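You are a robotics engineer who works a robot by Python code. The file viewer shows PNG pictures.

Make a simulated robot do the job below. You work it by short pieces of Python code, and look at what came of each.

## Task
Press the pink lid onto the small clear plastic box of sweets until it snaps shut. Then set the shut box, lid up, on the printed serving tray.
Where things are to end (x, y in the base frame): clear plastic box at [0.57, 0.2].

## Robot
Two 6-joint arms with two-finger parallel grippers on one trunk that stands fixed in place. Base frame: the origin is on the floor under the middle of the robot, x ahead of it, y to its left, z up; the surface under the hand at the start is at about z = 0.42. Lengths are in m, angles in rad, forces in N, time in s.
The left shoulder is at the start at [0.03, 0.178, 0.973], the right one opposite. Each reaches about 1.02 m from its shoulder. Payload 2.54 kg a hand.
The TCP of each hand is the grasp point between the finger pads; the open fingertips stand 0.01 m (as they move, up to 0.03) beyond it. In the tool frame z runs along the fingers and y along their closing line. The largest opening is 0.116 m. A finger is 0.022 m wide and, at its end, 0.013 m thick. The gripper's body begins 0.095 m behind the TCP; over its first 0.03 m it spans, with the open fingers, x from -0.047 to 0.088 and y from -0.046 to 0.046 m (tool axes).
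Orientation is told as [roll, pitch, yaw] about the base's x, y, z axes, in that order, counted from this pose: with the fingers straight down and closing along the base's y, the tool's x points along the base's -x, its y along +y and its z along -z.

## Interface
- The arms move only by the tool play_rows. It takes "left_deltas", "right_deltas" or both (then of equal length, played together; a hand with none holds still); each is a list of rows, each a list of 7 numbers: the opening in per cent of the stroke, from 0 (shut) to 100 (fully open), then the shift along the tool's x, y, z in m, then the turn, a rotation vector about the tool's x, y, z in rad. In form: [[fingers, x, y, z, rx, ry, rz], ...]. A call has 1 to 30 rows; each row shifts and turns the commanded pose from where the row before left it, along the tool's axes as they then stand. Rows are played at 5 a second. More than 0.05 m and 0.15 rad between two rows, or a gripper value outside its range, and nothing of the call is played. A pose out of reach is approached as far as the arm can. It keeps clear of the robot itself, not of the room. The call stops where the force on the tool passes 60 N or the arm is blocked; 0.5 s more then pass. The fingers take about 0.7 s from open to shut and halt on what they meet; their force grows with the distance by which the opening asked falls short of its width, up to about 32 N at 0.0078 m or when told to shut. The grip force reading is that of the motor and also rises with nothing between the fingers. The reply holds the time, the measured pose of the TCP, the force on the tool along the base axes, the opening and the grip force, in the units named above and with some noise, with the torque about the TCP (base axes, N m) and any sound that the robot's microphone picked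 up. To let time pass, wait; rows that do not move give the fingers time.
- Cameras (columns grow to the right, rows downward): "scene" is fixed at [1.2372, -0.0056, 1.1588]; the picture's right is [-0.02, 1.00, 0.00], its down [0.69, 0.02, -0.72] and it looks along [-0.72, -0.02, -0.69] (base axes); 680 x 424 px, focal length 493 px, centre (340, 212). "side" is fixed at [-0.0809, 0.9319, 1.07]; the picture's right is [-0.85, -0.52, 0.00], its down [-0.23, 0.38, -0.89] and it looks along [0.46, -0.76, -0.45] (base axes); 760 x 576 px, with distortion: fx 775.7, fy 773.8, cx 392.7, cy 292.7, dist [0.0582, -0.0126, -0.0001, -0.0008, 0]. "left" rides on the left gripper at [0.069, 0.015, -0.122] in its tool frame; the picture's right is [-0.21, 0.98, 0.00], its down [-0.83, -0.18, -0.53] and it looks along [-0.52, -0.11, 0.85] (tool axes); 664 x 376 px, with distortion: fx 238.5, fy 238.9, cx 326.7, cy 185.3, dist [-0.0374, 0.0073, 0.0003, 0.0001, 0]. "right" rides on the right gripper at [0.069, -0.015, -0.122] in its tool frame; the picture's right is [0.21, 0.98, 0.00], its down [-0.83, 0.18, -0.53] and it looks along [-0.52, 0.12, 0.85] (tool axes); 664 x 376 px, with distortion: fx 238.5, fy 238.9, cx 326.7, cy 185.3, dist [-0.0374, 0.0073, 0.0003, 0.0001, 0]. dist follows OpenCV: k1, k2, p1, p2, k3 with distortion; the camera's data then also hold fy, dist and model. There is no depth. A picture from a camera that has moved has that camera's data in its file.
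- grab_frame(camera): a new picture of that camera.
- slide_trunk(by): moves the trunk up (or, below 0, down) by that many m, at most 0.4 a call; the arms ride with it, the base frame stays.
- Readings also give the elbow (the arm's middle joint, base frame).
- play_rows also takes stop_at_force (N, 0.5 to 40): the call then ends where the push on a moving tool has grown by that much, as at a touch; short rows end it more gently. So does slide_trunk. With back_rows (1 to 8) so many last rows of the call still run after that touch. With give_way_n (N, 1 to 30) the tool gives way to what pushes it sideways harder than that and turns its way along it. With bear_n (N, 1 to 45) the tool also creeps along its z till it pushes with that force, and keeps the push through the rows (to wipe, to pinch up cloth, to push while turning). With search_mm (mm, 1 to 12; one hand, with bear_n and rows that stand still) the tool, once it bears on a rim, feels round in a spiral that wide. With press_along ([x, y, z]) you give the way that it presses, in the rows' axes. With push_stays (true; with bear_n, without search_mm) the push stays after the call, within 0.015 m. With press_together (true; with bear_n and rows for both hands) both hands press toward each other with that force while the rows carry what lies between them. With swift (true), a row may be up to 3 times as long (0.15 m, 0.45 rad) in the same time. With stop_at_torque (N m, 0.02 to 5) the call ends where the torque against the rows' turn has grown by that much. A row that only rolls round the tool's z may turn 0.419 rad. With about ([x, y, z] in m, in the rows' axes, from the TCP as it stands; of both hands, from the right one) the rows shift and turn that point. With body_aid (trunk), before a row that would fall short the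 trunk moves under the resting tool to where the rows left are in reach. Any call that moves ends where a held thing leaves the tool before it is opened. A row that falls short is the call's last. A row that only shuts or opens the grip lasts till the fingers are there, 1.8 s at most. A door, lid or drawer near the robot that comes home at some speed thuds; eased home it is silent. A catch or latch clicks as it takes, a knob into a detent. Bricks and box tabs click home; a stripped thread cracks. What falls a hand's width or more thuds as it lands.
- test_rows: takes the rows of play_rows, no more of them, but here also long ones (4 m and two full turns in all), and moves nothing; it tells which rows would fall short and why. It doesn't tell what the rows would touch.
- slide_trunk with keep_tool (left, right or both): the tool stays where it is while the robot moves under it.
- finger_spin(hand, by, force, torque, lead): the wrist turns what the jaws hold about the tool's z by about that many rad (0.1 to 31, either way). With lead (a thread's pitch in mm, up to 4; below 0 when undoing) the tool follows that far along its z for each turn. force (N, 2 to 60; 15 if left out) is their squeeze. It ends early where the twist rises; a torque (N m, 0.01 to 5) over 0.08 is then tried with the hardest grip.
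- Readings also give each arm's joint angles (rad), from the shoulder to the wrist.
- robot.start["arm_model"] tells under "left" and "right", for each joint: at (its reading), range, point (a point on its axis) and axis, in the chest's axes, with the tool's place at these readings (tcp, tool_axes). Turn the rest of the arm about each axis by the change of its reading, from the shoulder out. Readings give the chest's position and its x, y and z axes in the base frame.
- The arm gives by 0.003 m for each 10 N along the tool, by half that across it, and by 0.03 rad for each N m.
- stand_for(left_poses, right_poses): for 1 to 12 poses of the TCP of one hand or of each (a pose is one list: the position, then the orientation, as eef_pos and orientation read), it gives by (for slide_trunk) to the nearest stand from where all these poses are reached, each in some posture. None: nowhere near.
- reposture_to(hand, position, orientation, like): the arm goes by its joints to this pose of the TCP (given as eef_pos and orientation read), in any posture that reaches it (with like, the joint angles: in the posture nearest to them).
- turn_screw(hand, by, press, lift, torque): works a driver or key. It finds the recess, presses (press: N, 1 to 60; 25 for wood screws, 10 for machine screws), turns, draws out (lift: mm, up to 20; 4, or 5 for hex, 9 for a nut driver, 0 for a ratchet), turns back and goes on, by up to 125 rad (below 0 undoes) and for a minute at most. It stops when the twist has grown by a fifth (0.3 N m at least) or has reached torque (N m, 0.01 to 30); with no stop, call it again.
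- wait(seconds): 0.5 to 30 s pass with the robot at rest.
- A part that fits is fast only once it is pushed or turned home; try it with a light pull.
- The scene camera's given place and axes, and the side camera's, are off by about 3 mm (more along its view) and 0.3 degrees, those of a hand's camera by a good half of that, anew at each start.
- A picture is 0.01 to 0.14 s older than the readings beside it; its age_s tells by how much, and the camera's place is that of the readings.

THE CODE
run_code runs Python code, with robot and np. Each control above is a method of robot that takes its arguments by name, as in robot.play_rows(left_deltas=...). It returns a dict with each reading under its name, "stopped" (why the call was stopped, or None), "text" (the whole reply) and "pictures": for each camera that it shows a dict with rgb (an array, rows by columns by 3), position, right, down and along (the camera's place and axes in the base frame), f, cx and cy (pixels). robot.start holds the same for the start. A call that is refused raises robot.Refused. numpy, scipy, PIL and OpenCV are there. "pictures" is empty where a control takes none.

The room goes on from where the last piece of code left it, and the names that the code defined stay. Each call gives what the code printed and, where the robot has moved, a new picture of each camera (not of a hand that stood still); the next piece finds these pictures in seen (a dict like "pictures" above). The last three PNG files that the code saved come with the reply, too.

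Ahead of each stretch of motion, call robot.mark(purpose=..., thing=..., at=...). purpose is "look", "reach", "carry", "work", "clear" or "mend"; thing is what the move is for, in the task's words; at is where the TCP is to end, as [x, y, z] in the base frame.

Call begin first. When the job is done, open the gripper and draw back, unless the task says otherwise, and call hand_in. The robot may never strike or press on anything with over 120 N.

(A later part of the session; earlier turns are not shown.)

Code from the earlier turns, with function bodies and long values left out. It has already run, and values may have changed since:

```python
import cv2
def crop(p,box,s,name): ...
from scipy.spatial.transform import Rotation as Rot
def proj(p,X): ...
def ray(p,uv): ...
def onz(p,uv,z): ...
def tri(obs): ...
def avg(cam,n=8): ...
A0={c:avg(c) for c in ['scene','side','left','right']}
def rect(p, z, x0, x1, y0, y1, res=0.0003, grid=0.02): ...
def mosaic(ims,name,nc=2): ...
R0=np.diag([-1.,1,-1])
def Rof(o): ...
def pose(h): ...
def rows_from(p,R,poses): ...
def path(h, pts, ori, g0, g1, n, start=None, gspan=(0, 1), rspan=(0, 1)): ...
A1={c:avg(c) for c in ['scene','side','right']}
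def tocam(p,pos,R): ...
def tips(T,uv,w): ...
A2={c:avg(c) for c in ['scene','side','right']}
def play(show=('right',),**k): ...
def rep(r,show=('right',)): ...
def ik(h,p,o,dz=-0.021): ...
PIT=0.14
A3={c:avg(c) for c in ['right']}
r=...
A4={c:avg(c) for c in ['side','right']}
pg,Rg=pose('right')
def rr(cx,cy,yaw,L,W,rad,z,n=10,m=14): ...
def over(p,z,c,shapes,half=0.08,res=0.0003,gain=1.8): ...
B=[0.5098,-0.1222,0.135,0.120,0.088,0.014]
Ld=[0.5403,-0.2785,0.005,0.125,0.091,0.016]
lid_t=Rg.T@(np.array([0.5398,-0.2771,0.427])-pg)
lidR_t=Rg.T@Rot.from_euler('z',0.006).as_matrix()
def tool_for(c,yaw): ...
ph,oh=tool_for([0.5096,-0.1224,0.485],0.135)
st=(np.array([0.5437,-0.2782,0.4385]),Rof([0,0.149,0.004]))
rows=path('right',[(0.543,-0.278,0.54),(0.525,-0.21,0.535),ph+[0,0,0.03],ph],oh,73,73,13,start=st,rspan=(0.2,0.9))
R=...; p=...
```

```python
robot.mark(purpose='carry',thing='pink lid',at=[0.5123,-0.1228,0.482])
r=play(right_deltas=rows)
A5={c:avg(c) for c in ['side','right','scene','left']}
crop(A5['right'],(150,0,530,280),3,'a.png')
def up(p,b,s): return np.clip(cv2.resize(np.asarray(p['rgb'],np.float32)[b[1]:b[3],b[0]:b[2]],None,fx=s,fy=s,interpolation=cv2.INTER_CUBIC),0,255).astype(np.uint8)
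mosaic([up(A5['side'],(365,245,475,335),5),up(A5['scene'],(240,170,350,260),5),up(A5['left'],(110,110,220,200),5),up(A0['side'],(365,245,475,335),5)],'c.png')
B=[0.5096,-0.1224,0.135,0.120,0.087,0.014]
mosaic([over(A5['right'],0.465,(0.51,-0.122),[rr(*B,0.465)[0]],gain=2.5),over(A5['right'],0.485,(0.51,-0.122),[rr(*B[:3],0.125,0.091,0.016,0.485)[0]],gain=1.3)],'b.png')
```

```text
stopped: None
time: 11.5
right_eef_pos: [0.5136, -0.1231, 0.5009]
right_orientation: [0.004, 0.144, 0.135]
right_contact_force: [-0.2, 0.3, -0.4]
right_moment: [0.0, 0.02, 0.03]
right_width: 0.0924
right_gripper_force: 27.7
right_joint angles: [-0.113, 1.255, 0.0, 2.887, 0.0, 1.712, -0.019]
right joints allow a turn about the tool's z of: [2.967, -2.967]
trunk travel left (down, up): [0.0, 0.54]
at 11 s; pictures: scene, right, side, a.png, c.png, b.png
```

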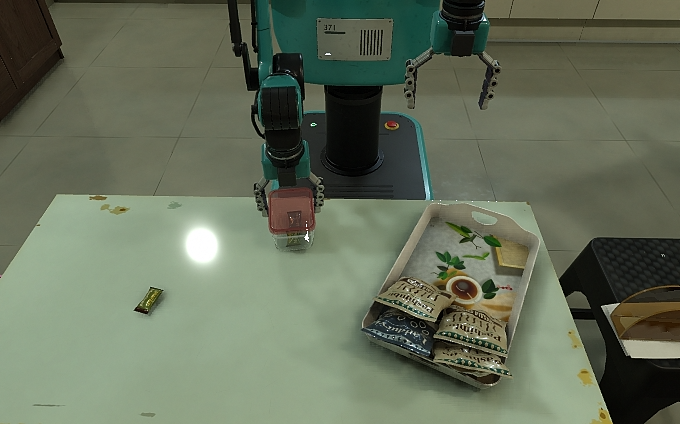

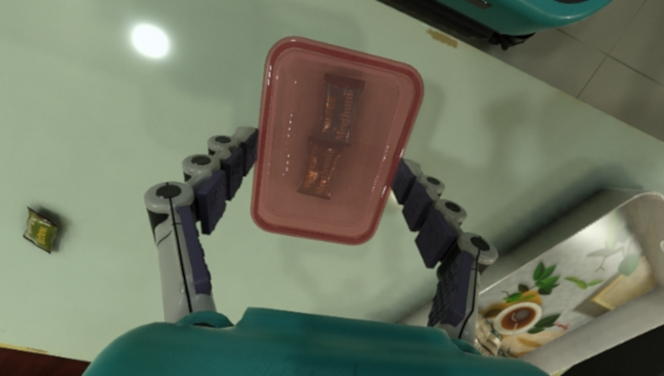

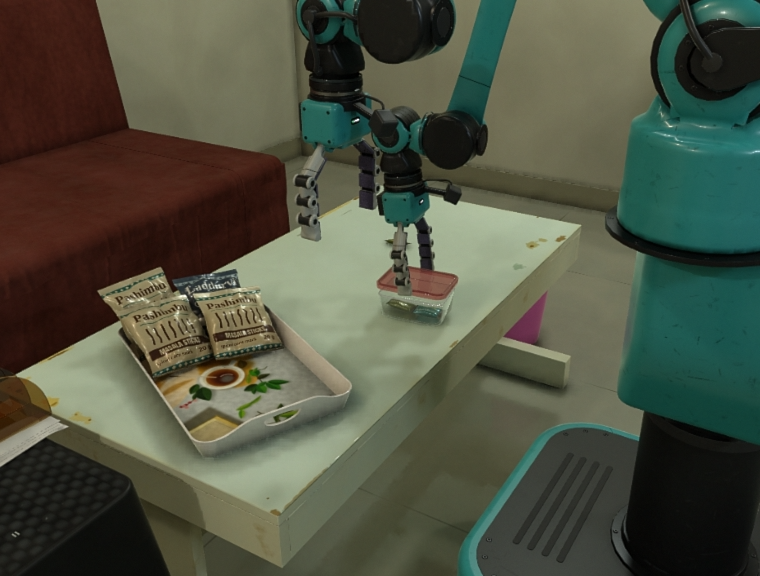

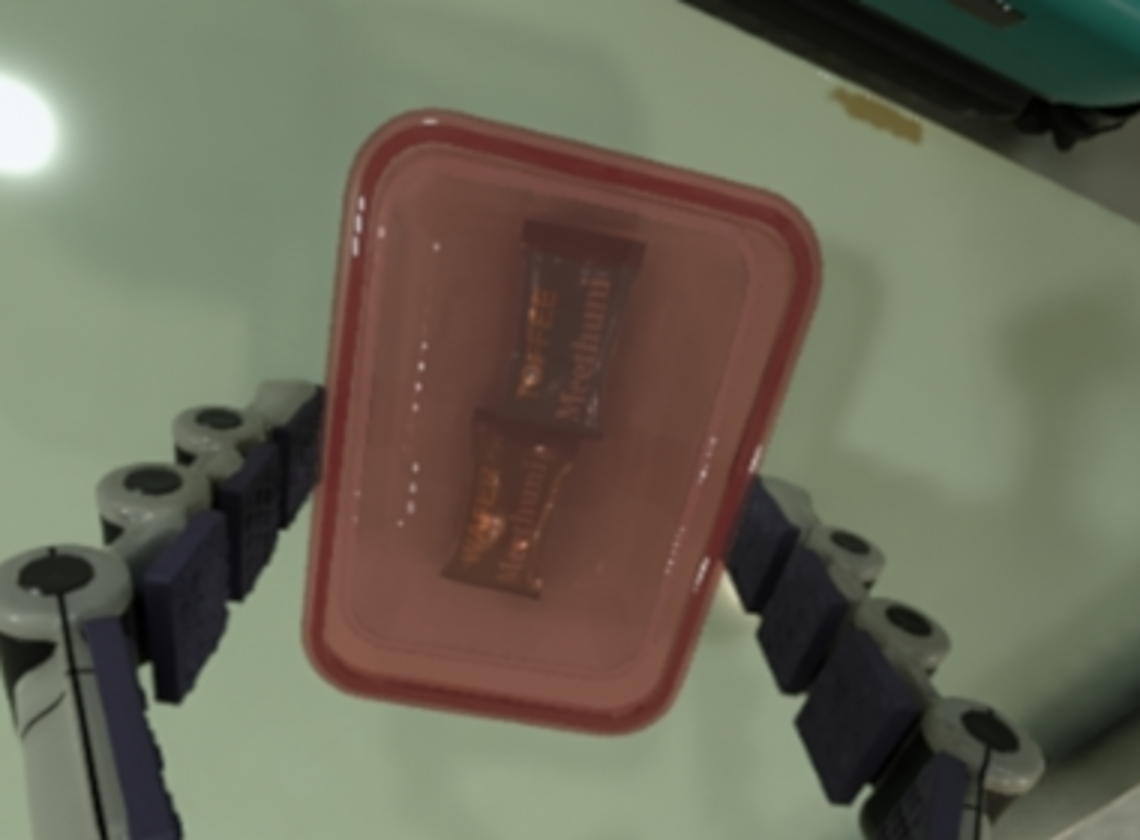

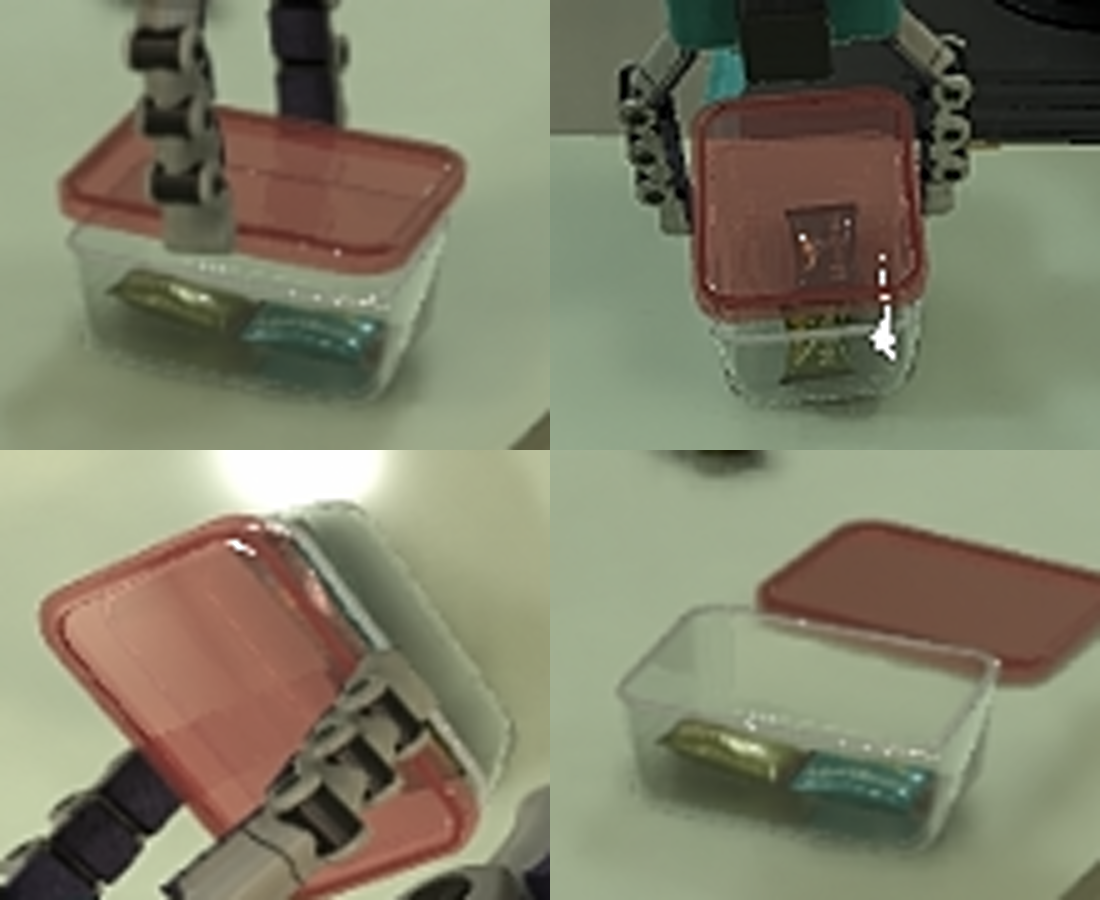

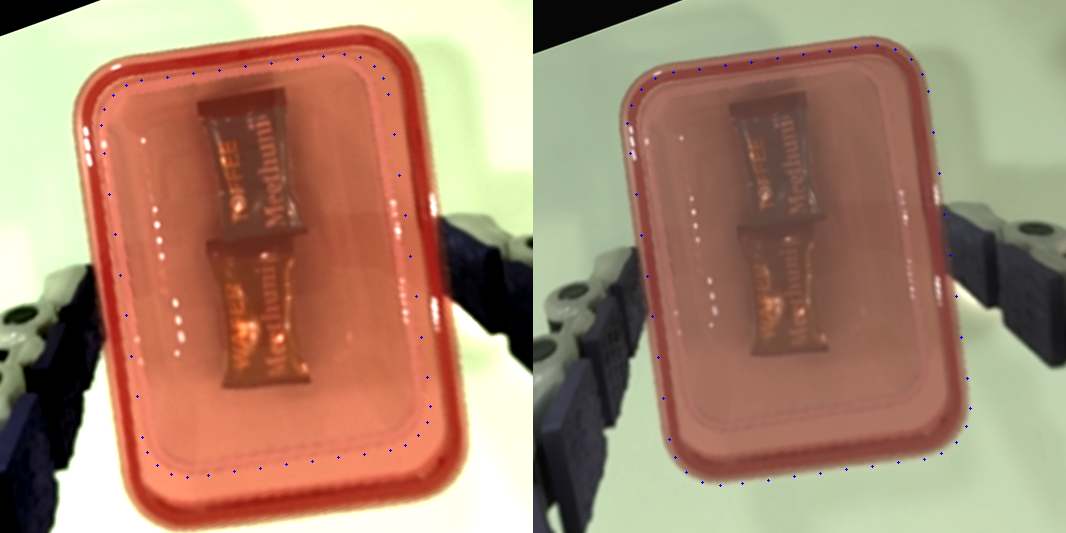

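```python
print({k:v for k,v in A5['right'].items() if k in('position','along','right')})
Tg=tocam(A4['right'],pg,Rg); print(Tg['position'],Tg['along'])
T5=tocam(A5['right'],*pose('right')); print(T5['position'],T5['along'])
def camR(p): 
    U,_,V=np.linalg.svd(np.c_[p['right'],p['down'],p['along']]); return U@V
lid_c=camR(A4['right']).T@(np.array([0.5398,-0.2771,0.427])-A4['right']['position']); lidR_c=camR(A4['right']).T@Rot.from_euler('z',0.006).as_matrix()
def lid_now(p): return p['position']+camR(p)@lid_c, Rot.from_matrix(camR(p)@lidR_c).as_euler('xyz')
print(lid_now(A5['right']))
def rect2(p,z,c,yaw,hx=0.075,hy=0.06,res=0.0002):
    xs=np.arange(-hx,hx+1e-9,res); ys=np.arange(-hy,hy+1e-9,res); Y,X=np.meshgrid(ys,xs)
    Xw=c[0]+np.cos(yaw)*X-np.sin(yaw)*Y; Yw=c[1]+np.sin(yaw)*X+np.cos(yaw)*Y
    uv=proj(p,np.c_[Xw.ravel(),Yw.ravel(),np.full(X.size,z)])-0.5
    return cv2.remap(np.asarray(p['rgb'],np.float32),uv[:,0].reshape(X.shape).astype(np.float32),uv[:,1].reshape(X.shape).astype(np.float32),cv2.INTER_CUBIC)
im=rect2(A5['right'],0.465,B[:2],0.135)
g=im[...,2]-im[...,1]*0.85; g=cv2.GaussianBlur(g,(0,0),1.5); g=np.clip((g-np.median(g[200:550,200:400]))*14+90,0,255).astype(np.uint8)
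g=np.dstack([g]*3)
h=np.clip((im-cv2.GaussianBlur(im,(0,0),12))*8+128,0,255).astype(np.uint8)
for k in (g,h):
    for q in rr(0,0,0,0.120,0.087,0.014,0)[0]: cv2.circle(k,(int(round(q[1]/0.0002+300)),int(round(q[0]/0.0002+375))),1,(0,0,255),-1)
mosaic([g,h],'a.png')
```

```text
{'position': array([ 0.4655, -0.1463,  0.6314]), 'right': array([-0.3404,  0.9396,  0.0345]), 'along': array([ 0.3735,  0.1688, -0.9122])}
[ 0.0667 -0.0157 -0.124 ] [-0.5232  0.1146  0.8444]
[ 0.069  -0.016  -0.1219] [-0.5197  0.1136  0.8468]
(array([ 0.5079, -0.1236,  0.4846]), array([0.0026, 0.0003, 0.136 ]))
at 11 s; pictures: a.png
```

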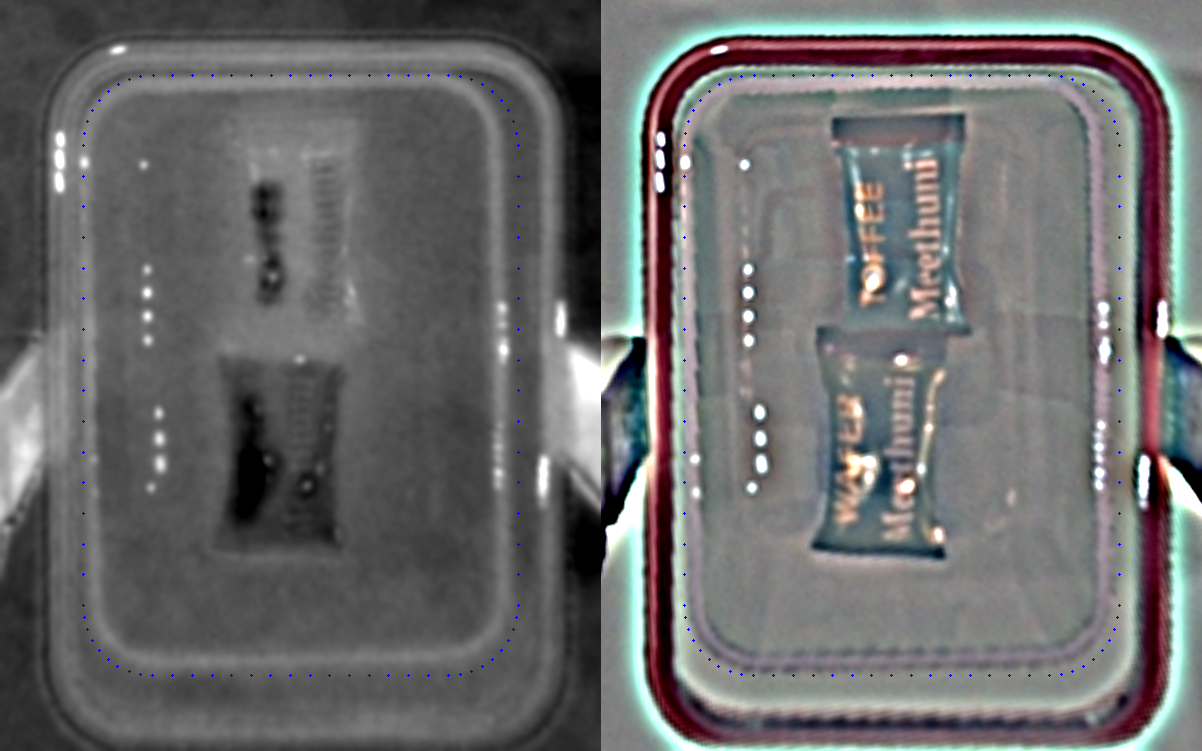

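```python
def rel(h,g,steps,dyaw=0,nrot=2):
    p,R=pose(h); out=[]; q=p.copy()
    for i,s in enumerate(steps):
        q=q+np.array(s,float); out.append((g,q,Rot.from_euler('z',dyaw*min(1,(i+1)/nrot)).as_matrix()@R))
    return rows_from(p,R,out)
rows=rel('right',73,[(0.0008,0,-0.003),(0.0006,0,-0.004),(0,0,-0.003)]+[(0,0,-0.0012)]*11,dyaw=0.004)
print(robot.test_rows(right_deltas=rows)['text'])
r=play(right_deltas=rows,stop_at_force=6)
def look(h='right'):
    A={c:avg(c) for c in ['side','right','scene','left']}
    crop(A[h],(150,0,530,280),3,'a.png')
    mosaic([up(A['side'],(365,245,475,335),5),up(A['scene'],(240,170,350,260),5),up(A['left'],(110,110,220,200),5),up(A0['side'],(365,245,475,335),5)],'c.png')
    return A
A6=look(); print(lid_now(A6['right']))
```

```text
every row is in reach
stopped: stopped in row 9 (right hand): the force on the tool changed by as much as was asked; the commanded pose now lies on the row's line, as far along as the tool got
time: 13.8
right_eef_pos: [0.514, -0.1229, 0.488]
right_orientation: [0.005, 0.144, 0.134]
right_contact_force: [0.1, 1.0, 2.2]
right_moment: [0.0, -0.04, -0.04]
right_width: 0.0924
right_gripper_force: 27.8
right_joint angles: [-0.113, 1.292, 0.0, 2.896, 0.002, 1.71, -0.021]
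right joints allow a turn about the tool's z of: [2.967, -2.967]
trunk travel left (down, up): [0.0, 0.54]
stopped in row 9 (right hand): the force on the tool changed by as much as was asked; the commanded pose now lies on the row's line, as far along as the tool got
(array([ 0.5088, -0.1225,  0.4721]), array([ 0.003 , -0.0013,  0.1353]))
at 14 s; pictures: scene, right, side, a.png, c.png
```

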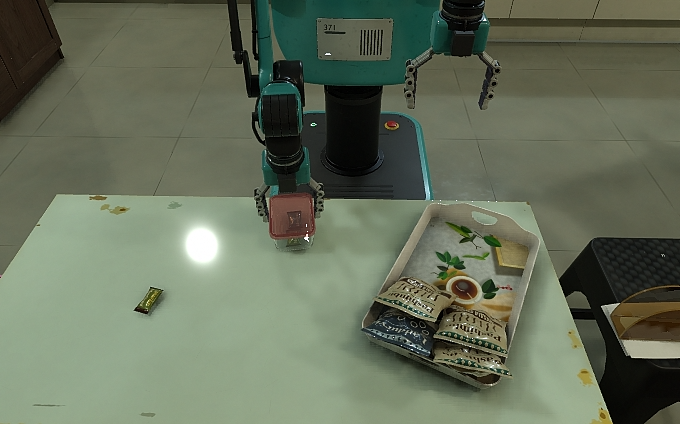

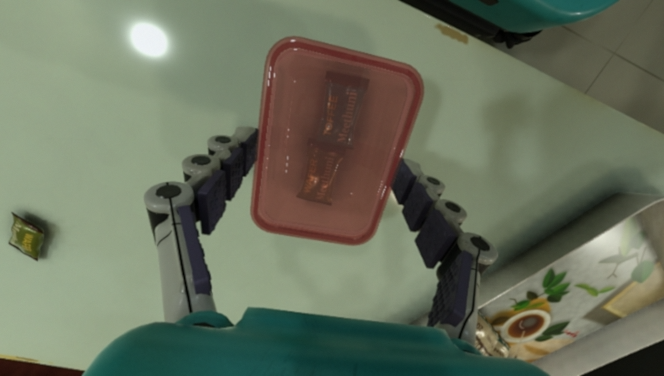

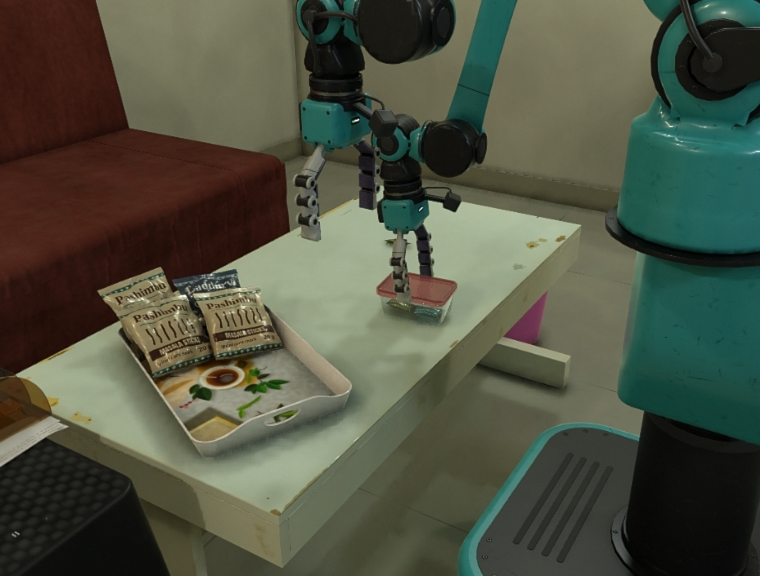

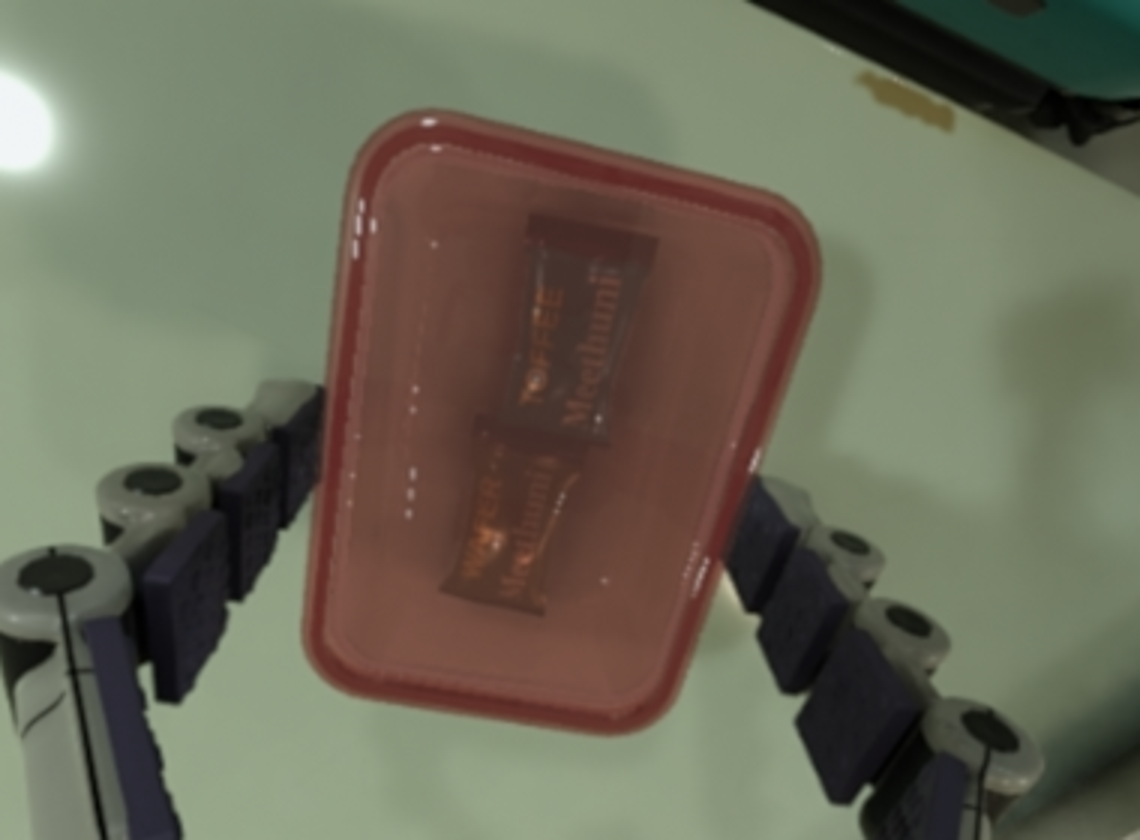

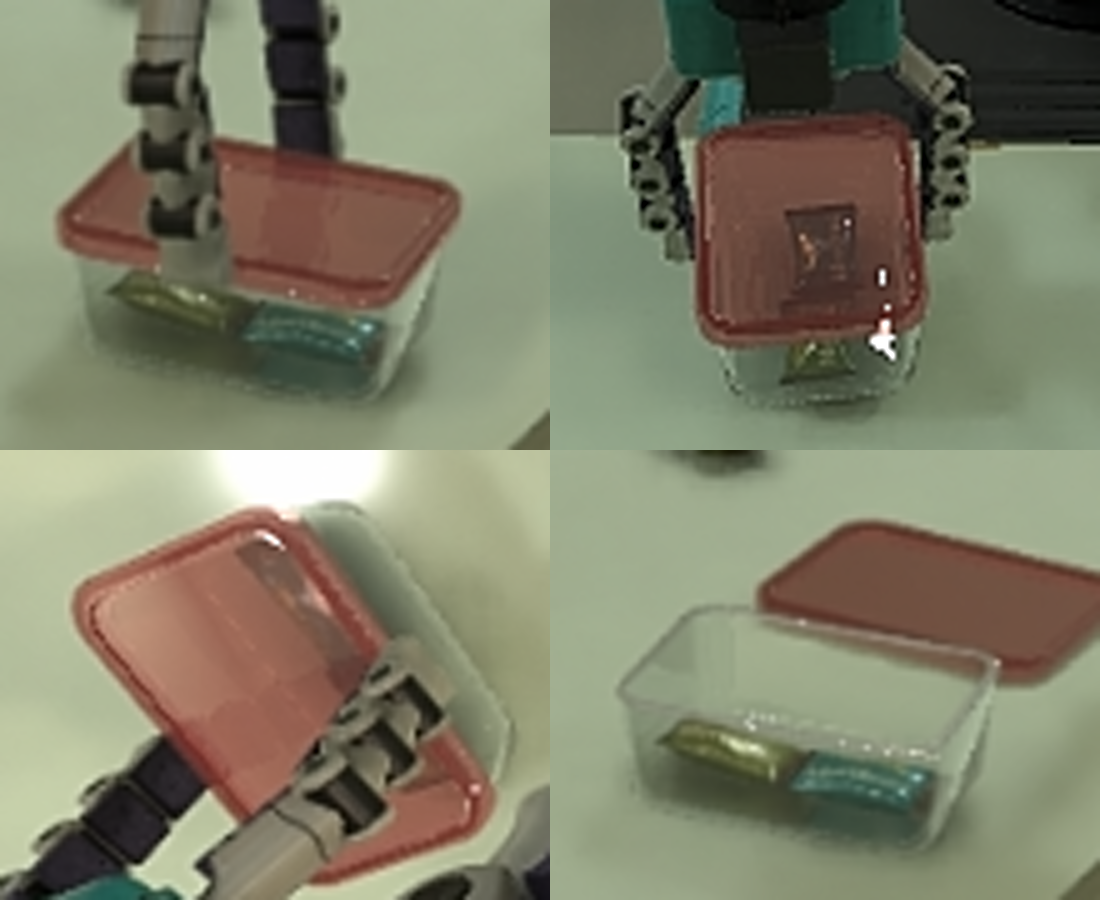

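```python
def enh(p,z,c,yaw):
    im=rect2(p,z,c,yaw)
    h=np.clip((im-cv2.GaussianBlur(im,(0,0),12))*6+128,0,255).astype(np.uint8)
    for q in rr(0,0,0,0.1156,0.0818,0.012,0)[0][::2]: cv2.circle(h,(int(round(q[1]/0.0002+300)),int(round(q[0]/0.0002+375))),1,(0,0,255),-1)
    for q in rr(0,0,0,0.127,0.093,0.017,0)[0][::2]: cv2.circle(h,(int(round(q[1]/0.0002+300)),int(round(q[0]/0.0002+375))),1,(255,255,0),-1)
    return h
c,e=lid_now(A6['right'])
mosaic([enh(A6['right'],0.465,c,e[2]),enh(A6['right'],c[2],c,e[2])],'a.png')
```

```text
at 14 s; pictures: a.png
```

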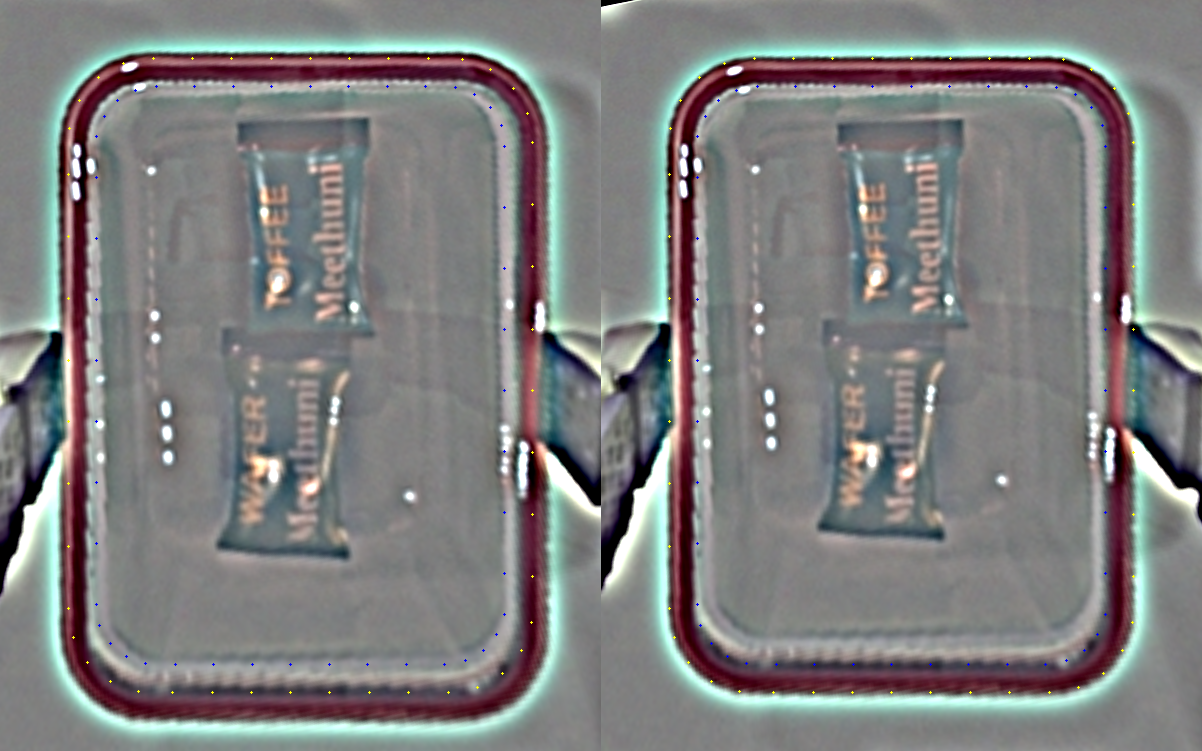

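```python
robot.mark(purpose='work',thing='pink lid',at=[0.514,-0.123,0.482])
p,R=pose('right')
r=play(right_deltas=[[73,0,0,0,0,0,0]]*7,bear_n=30,press_along=list(map(float,R.T@np.array([0,0,-1.]))))
A7=look(); print(lid_now(A7['right']))
c,e=lid_now(A7['right'])
mosaic([enh(A7['right'],0.465,c,e[2]),enh(A7['right'],c[2],c,e[2])],'b.png')
```

```text
stopped: None
time: 15.6
right_eef_pos: [0.514, -0.1223, 0.4816]
right_orientation: [-0.001, 0.15, 0.133]
right_contact_force: [2.2, -0.4, 26.4]
right_mean force: [0.79, -0.37, 17.48]
right_moment: [-0.04, 0.07, -0.04]
right_width: 0.0924
right_gripper_force: 28.5
right_joint angles: [-0.115, 1.316, 0.0, 2.896, -0.002, 1.717, -0.019]
right joints allow a turn about the tool's z of: [2.967, -2.967]
trunk travel left (down, up): [0.0, 0.54]
heard: snap
(array([ 0.5101, -0.1234,  0.464 ]), array([-0.0004,  0.0023,  0.1355]))
at 16 s; pictures: scene, right, side, a.png, c.png, b.png
```

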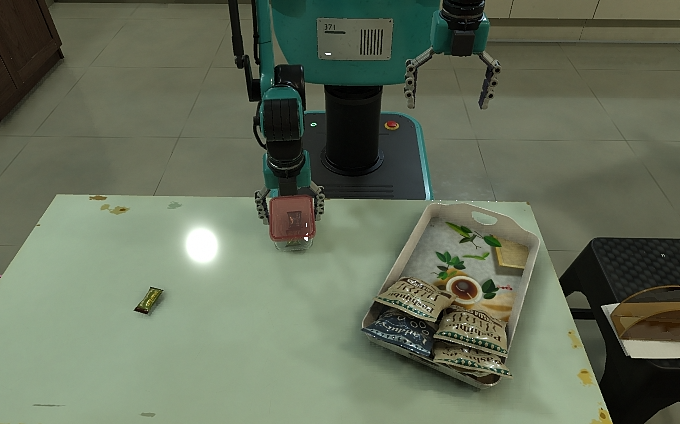

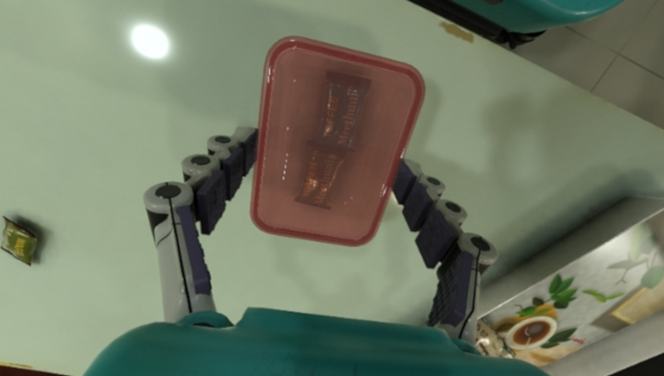

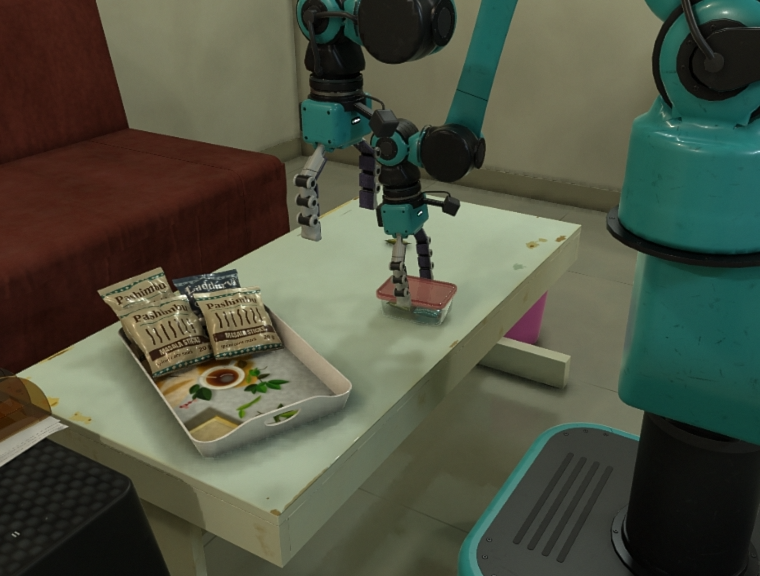

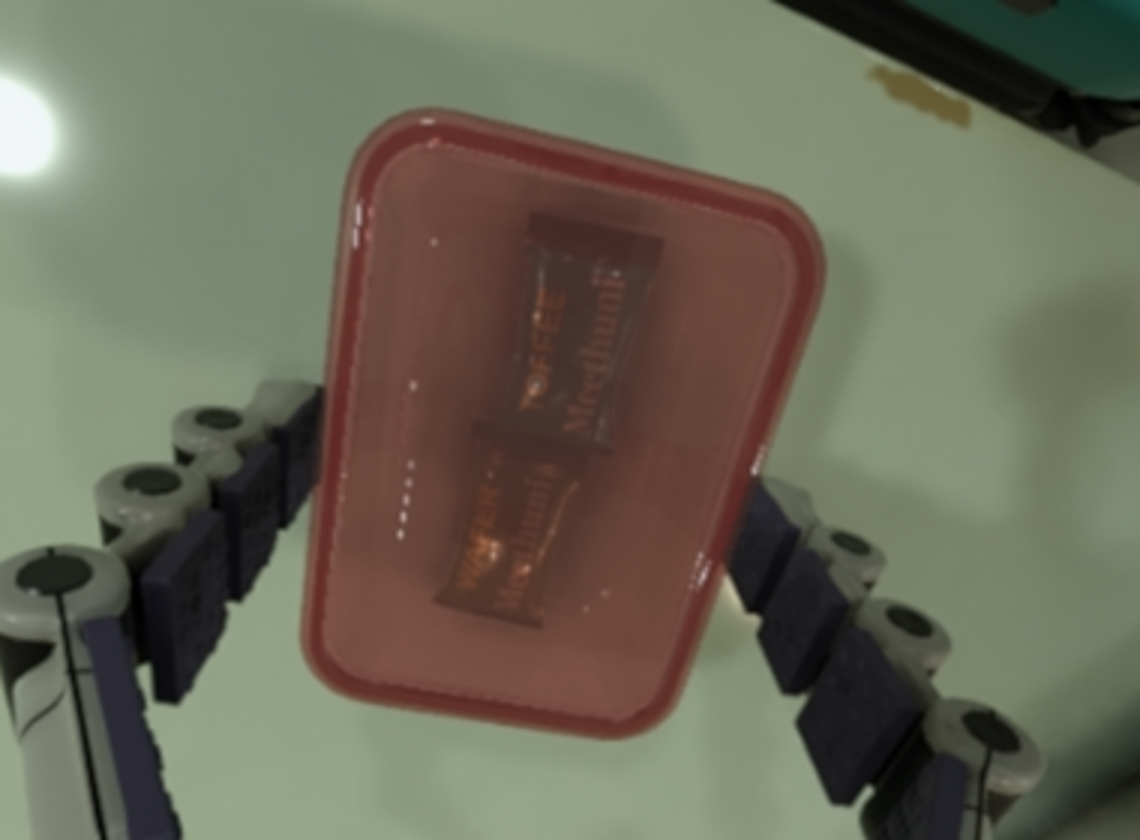

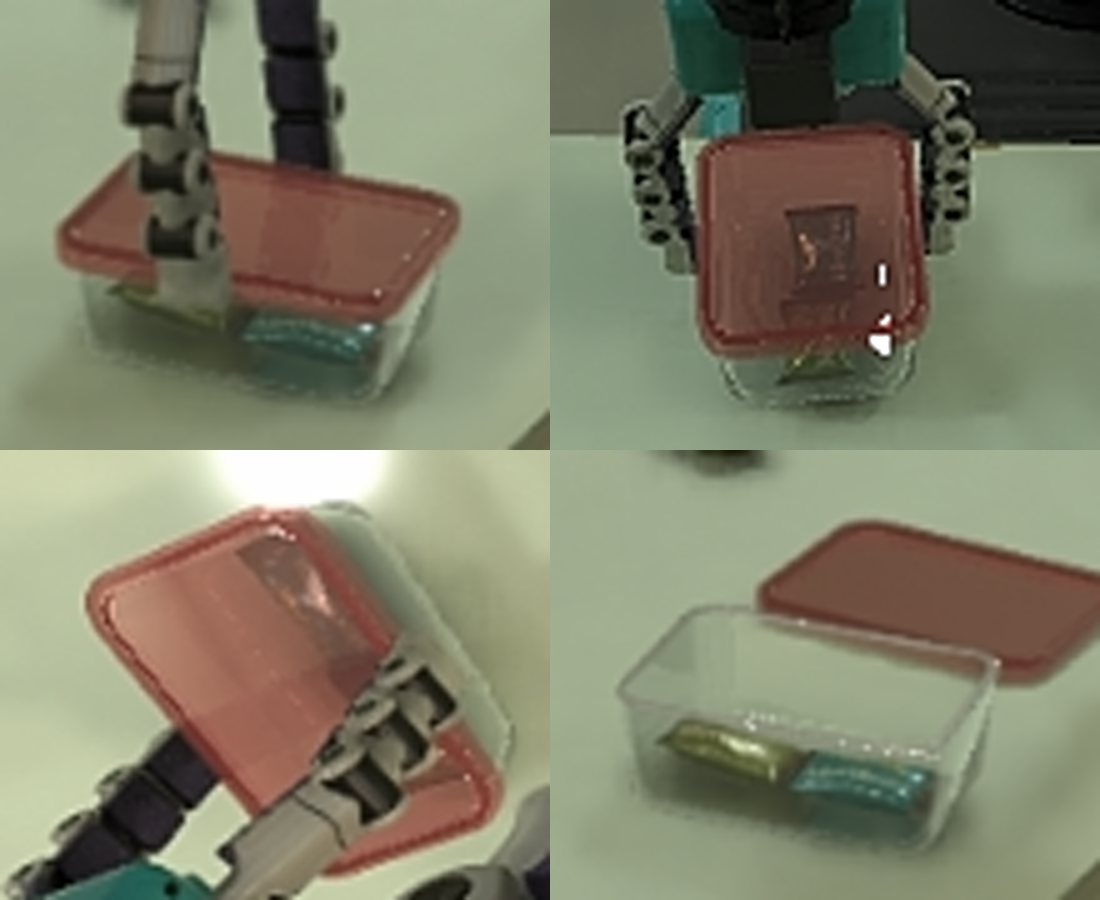

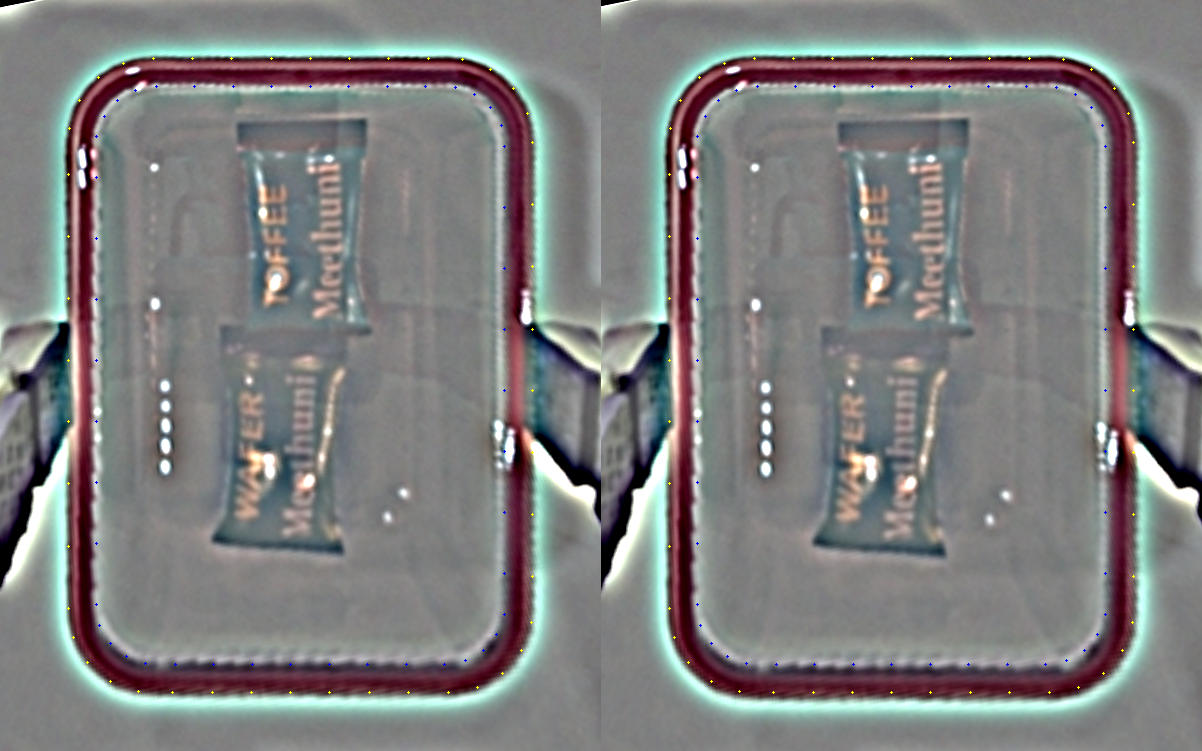

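```python
print(robot.stand_for(right_poses=[[0.573,0.2,0.484,0,0.15,-0.36]])['text'], ik('right',[0.573,0.2,0.484],[0,0.15,-0.36]))
print(ik('left',[0.51,-0.123,0.469],[0,0,0.137]),ik('left',[0.571,0.203,0.465],[0,0,-0.36]))
p,R=pose('right')
upv=lambda d:list(map(float,R.T@np.array([0,0,d])))
rr0=[[80]+upv(0.002)+[0,0,0],[95]+upv(0.001)+[0,0,0],[100]+upv(0.001)+[0,0,0]]
rr1=path('right',[(0.514,-0.122,0.58),(0.51,-0.2,0.62),(0.49,-0.40,0.66)],[0,0,0],100,100,14,start=(p+[0,0,0.004],R),rspan=(0.15,1))
Rr=rr0+rr1+[[100,0,0,0,0,0,0]]*3
Lr=[[100,0,0,0,0,0,0]]*6+path('left',[(0.50,-0.02,0.68),(0.51,-0.123,0.62),(0.51,-0.123,0.52)],[0,0,0.137],100,100,14)
print(len(Rr),len(Lr),np.abs(np.linalg.norm(np.array(Lr)[:,1:4],axis=1)).max(),np.linalg.norm(np.array(Rr)[:,1:4],axis=1).max())
print(robot.test_rows(left_deltas=Lr,right_deltas=Rr)['text'])
```

```text
by: None (array([1.543, 2.359]), array([-0.077,  0.556]))
(array([1.374, 2.764]), array([0.092, 0.151])) (array([1.361, 2.842]), array([0.105, 0.073]))
20 20 0.03837520845040288 0.036245435303493154
every row is in reach
at 16 s; pictures: scene, side
```

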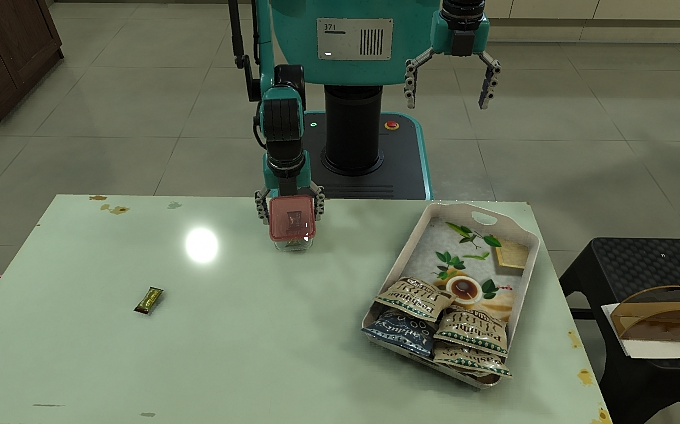

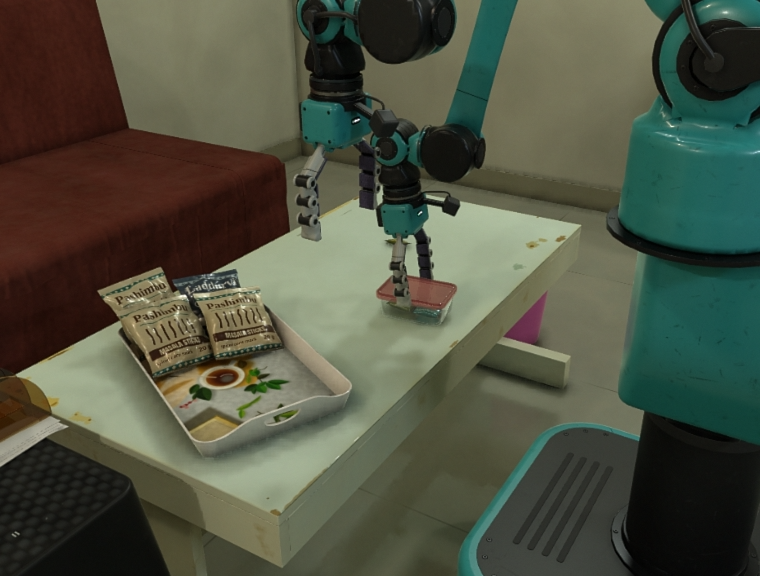

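```python
robot.mark(purpose='clear',thing='pink lid',at=[0.49,-0.40,0.66])
r=play(right_deltas=[[100,0,0,0,0,0,0]])
if r['right_width']>0.108:
    Rr=path('right',[(0.514,-0.122,0.58),(0.51,-0.2,0.62),(0.49,-0.40,0.66)],[0,0,0],100,100,14,rspan=(0.15,1))+[[100,0,0,0,0,0,0]]*4
    Lr=[[100,0,0,0,0,0,0]]*4+path('left',[(0.50,-0.02,0.68),(0.51,-0.123,0.62),(0.51,-0.123,0.515)],[0,0,0.137],100,100,14)
    t=robot.test_rows(left_deltas=Lr,right_deltas=Rr)['text']; print(t)
    if t.startswith('every'):
        robot.mark(purpose='reach',thing='clear plastic box',at=[0.51,-0.123,0.469])
        r=play(show=('left','right'),left_deltas=Lr,right_deltas=Rr)
A8=look('left')
mosaic([enh(A8['left'],0.465,(0.51,-0.123),0.137),enh(A7['right'],0.465,(0.51,-0.123),0.137)],'b.png')
```

```text
stopped: None
time: 17.2
right_eef_pos: [0.5142, -0.1221, 0.4819]
right_orientation: [0.001, 0.15, 0.133]
right_contact_force: [0.5, 0.4, -0.8]
right_mean force: [0.09, -0.2, -0.32]
right_moment: [0.01, -0.01, 0.03]
right_width: 0.1156
right_gripper_force: 0.0
right_joint angles: [-0.115, 1.311, 0.0, 2.896, -0.002, 1.716, -0.017]
right joints allow a turn about the tool's z of: [2.967, -2.967]
trunk travel left (down, up): [0.0, 0.54]
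every row is in reach
stopped: None
time: 22.1
left_eef_pos: [0.5089, -0.1245, 0.5156]
left_orientation: [0.003, 0.003, 0.136]
left_contact_force: [-0.2, 0.1, -0.3]
left_moment: [0.01, 0.01, -0.03]
left_width: 0.1159
left_gripper_force: 0.1
left_joint angles: [-0.562, 1.248, 0.0, 2.735, -0.002, 1.571, 0.696]
right_eef_pos: [0.4911, -0.4022, 0.6457]
right_orientation: [0.001, -0.005, 0.004]
right_contact_force: [-0.2, 0.1, 0.5]
right_moment: [0.02, -0.03, -0.01]
right_width: 0.1156
right_gripper_force: 0.1
right_joint angles: [0.454, 0.84, 0.0, 2.683, 0.003, 1.564, -0.457]
left joints allow a turn about the tool's z of: [3.665, -2.269]
right joints allow a turn about the tool's z of: [3.316, -2.443]
trunk travel left (down, up): [0.0, 0.54]
at 22 s; pictures: scene, right, left, side, a.png, c.png, b.png
```

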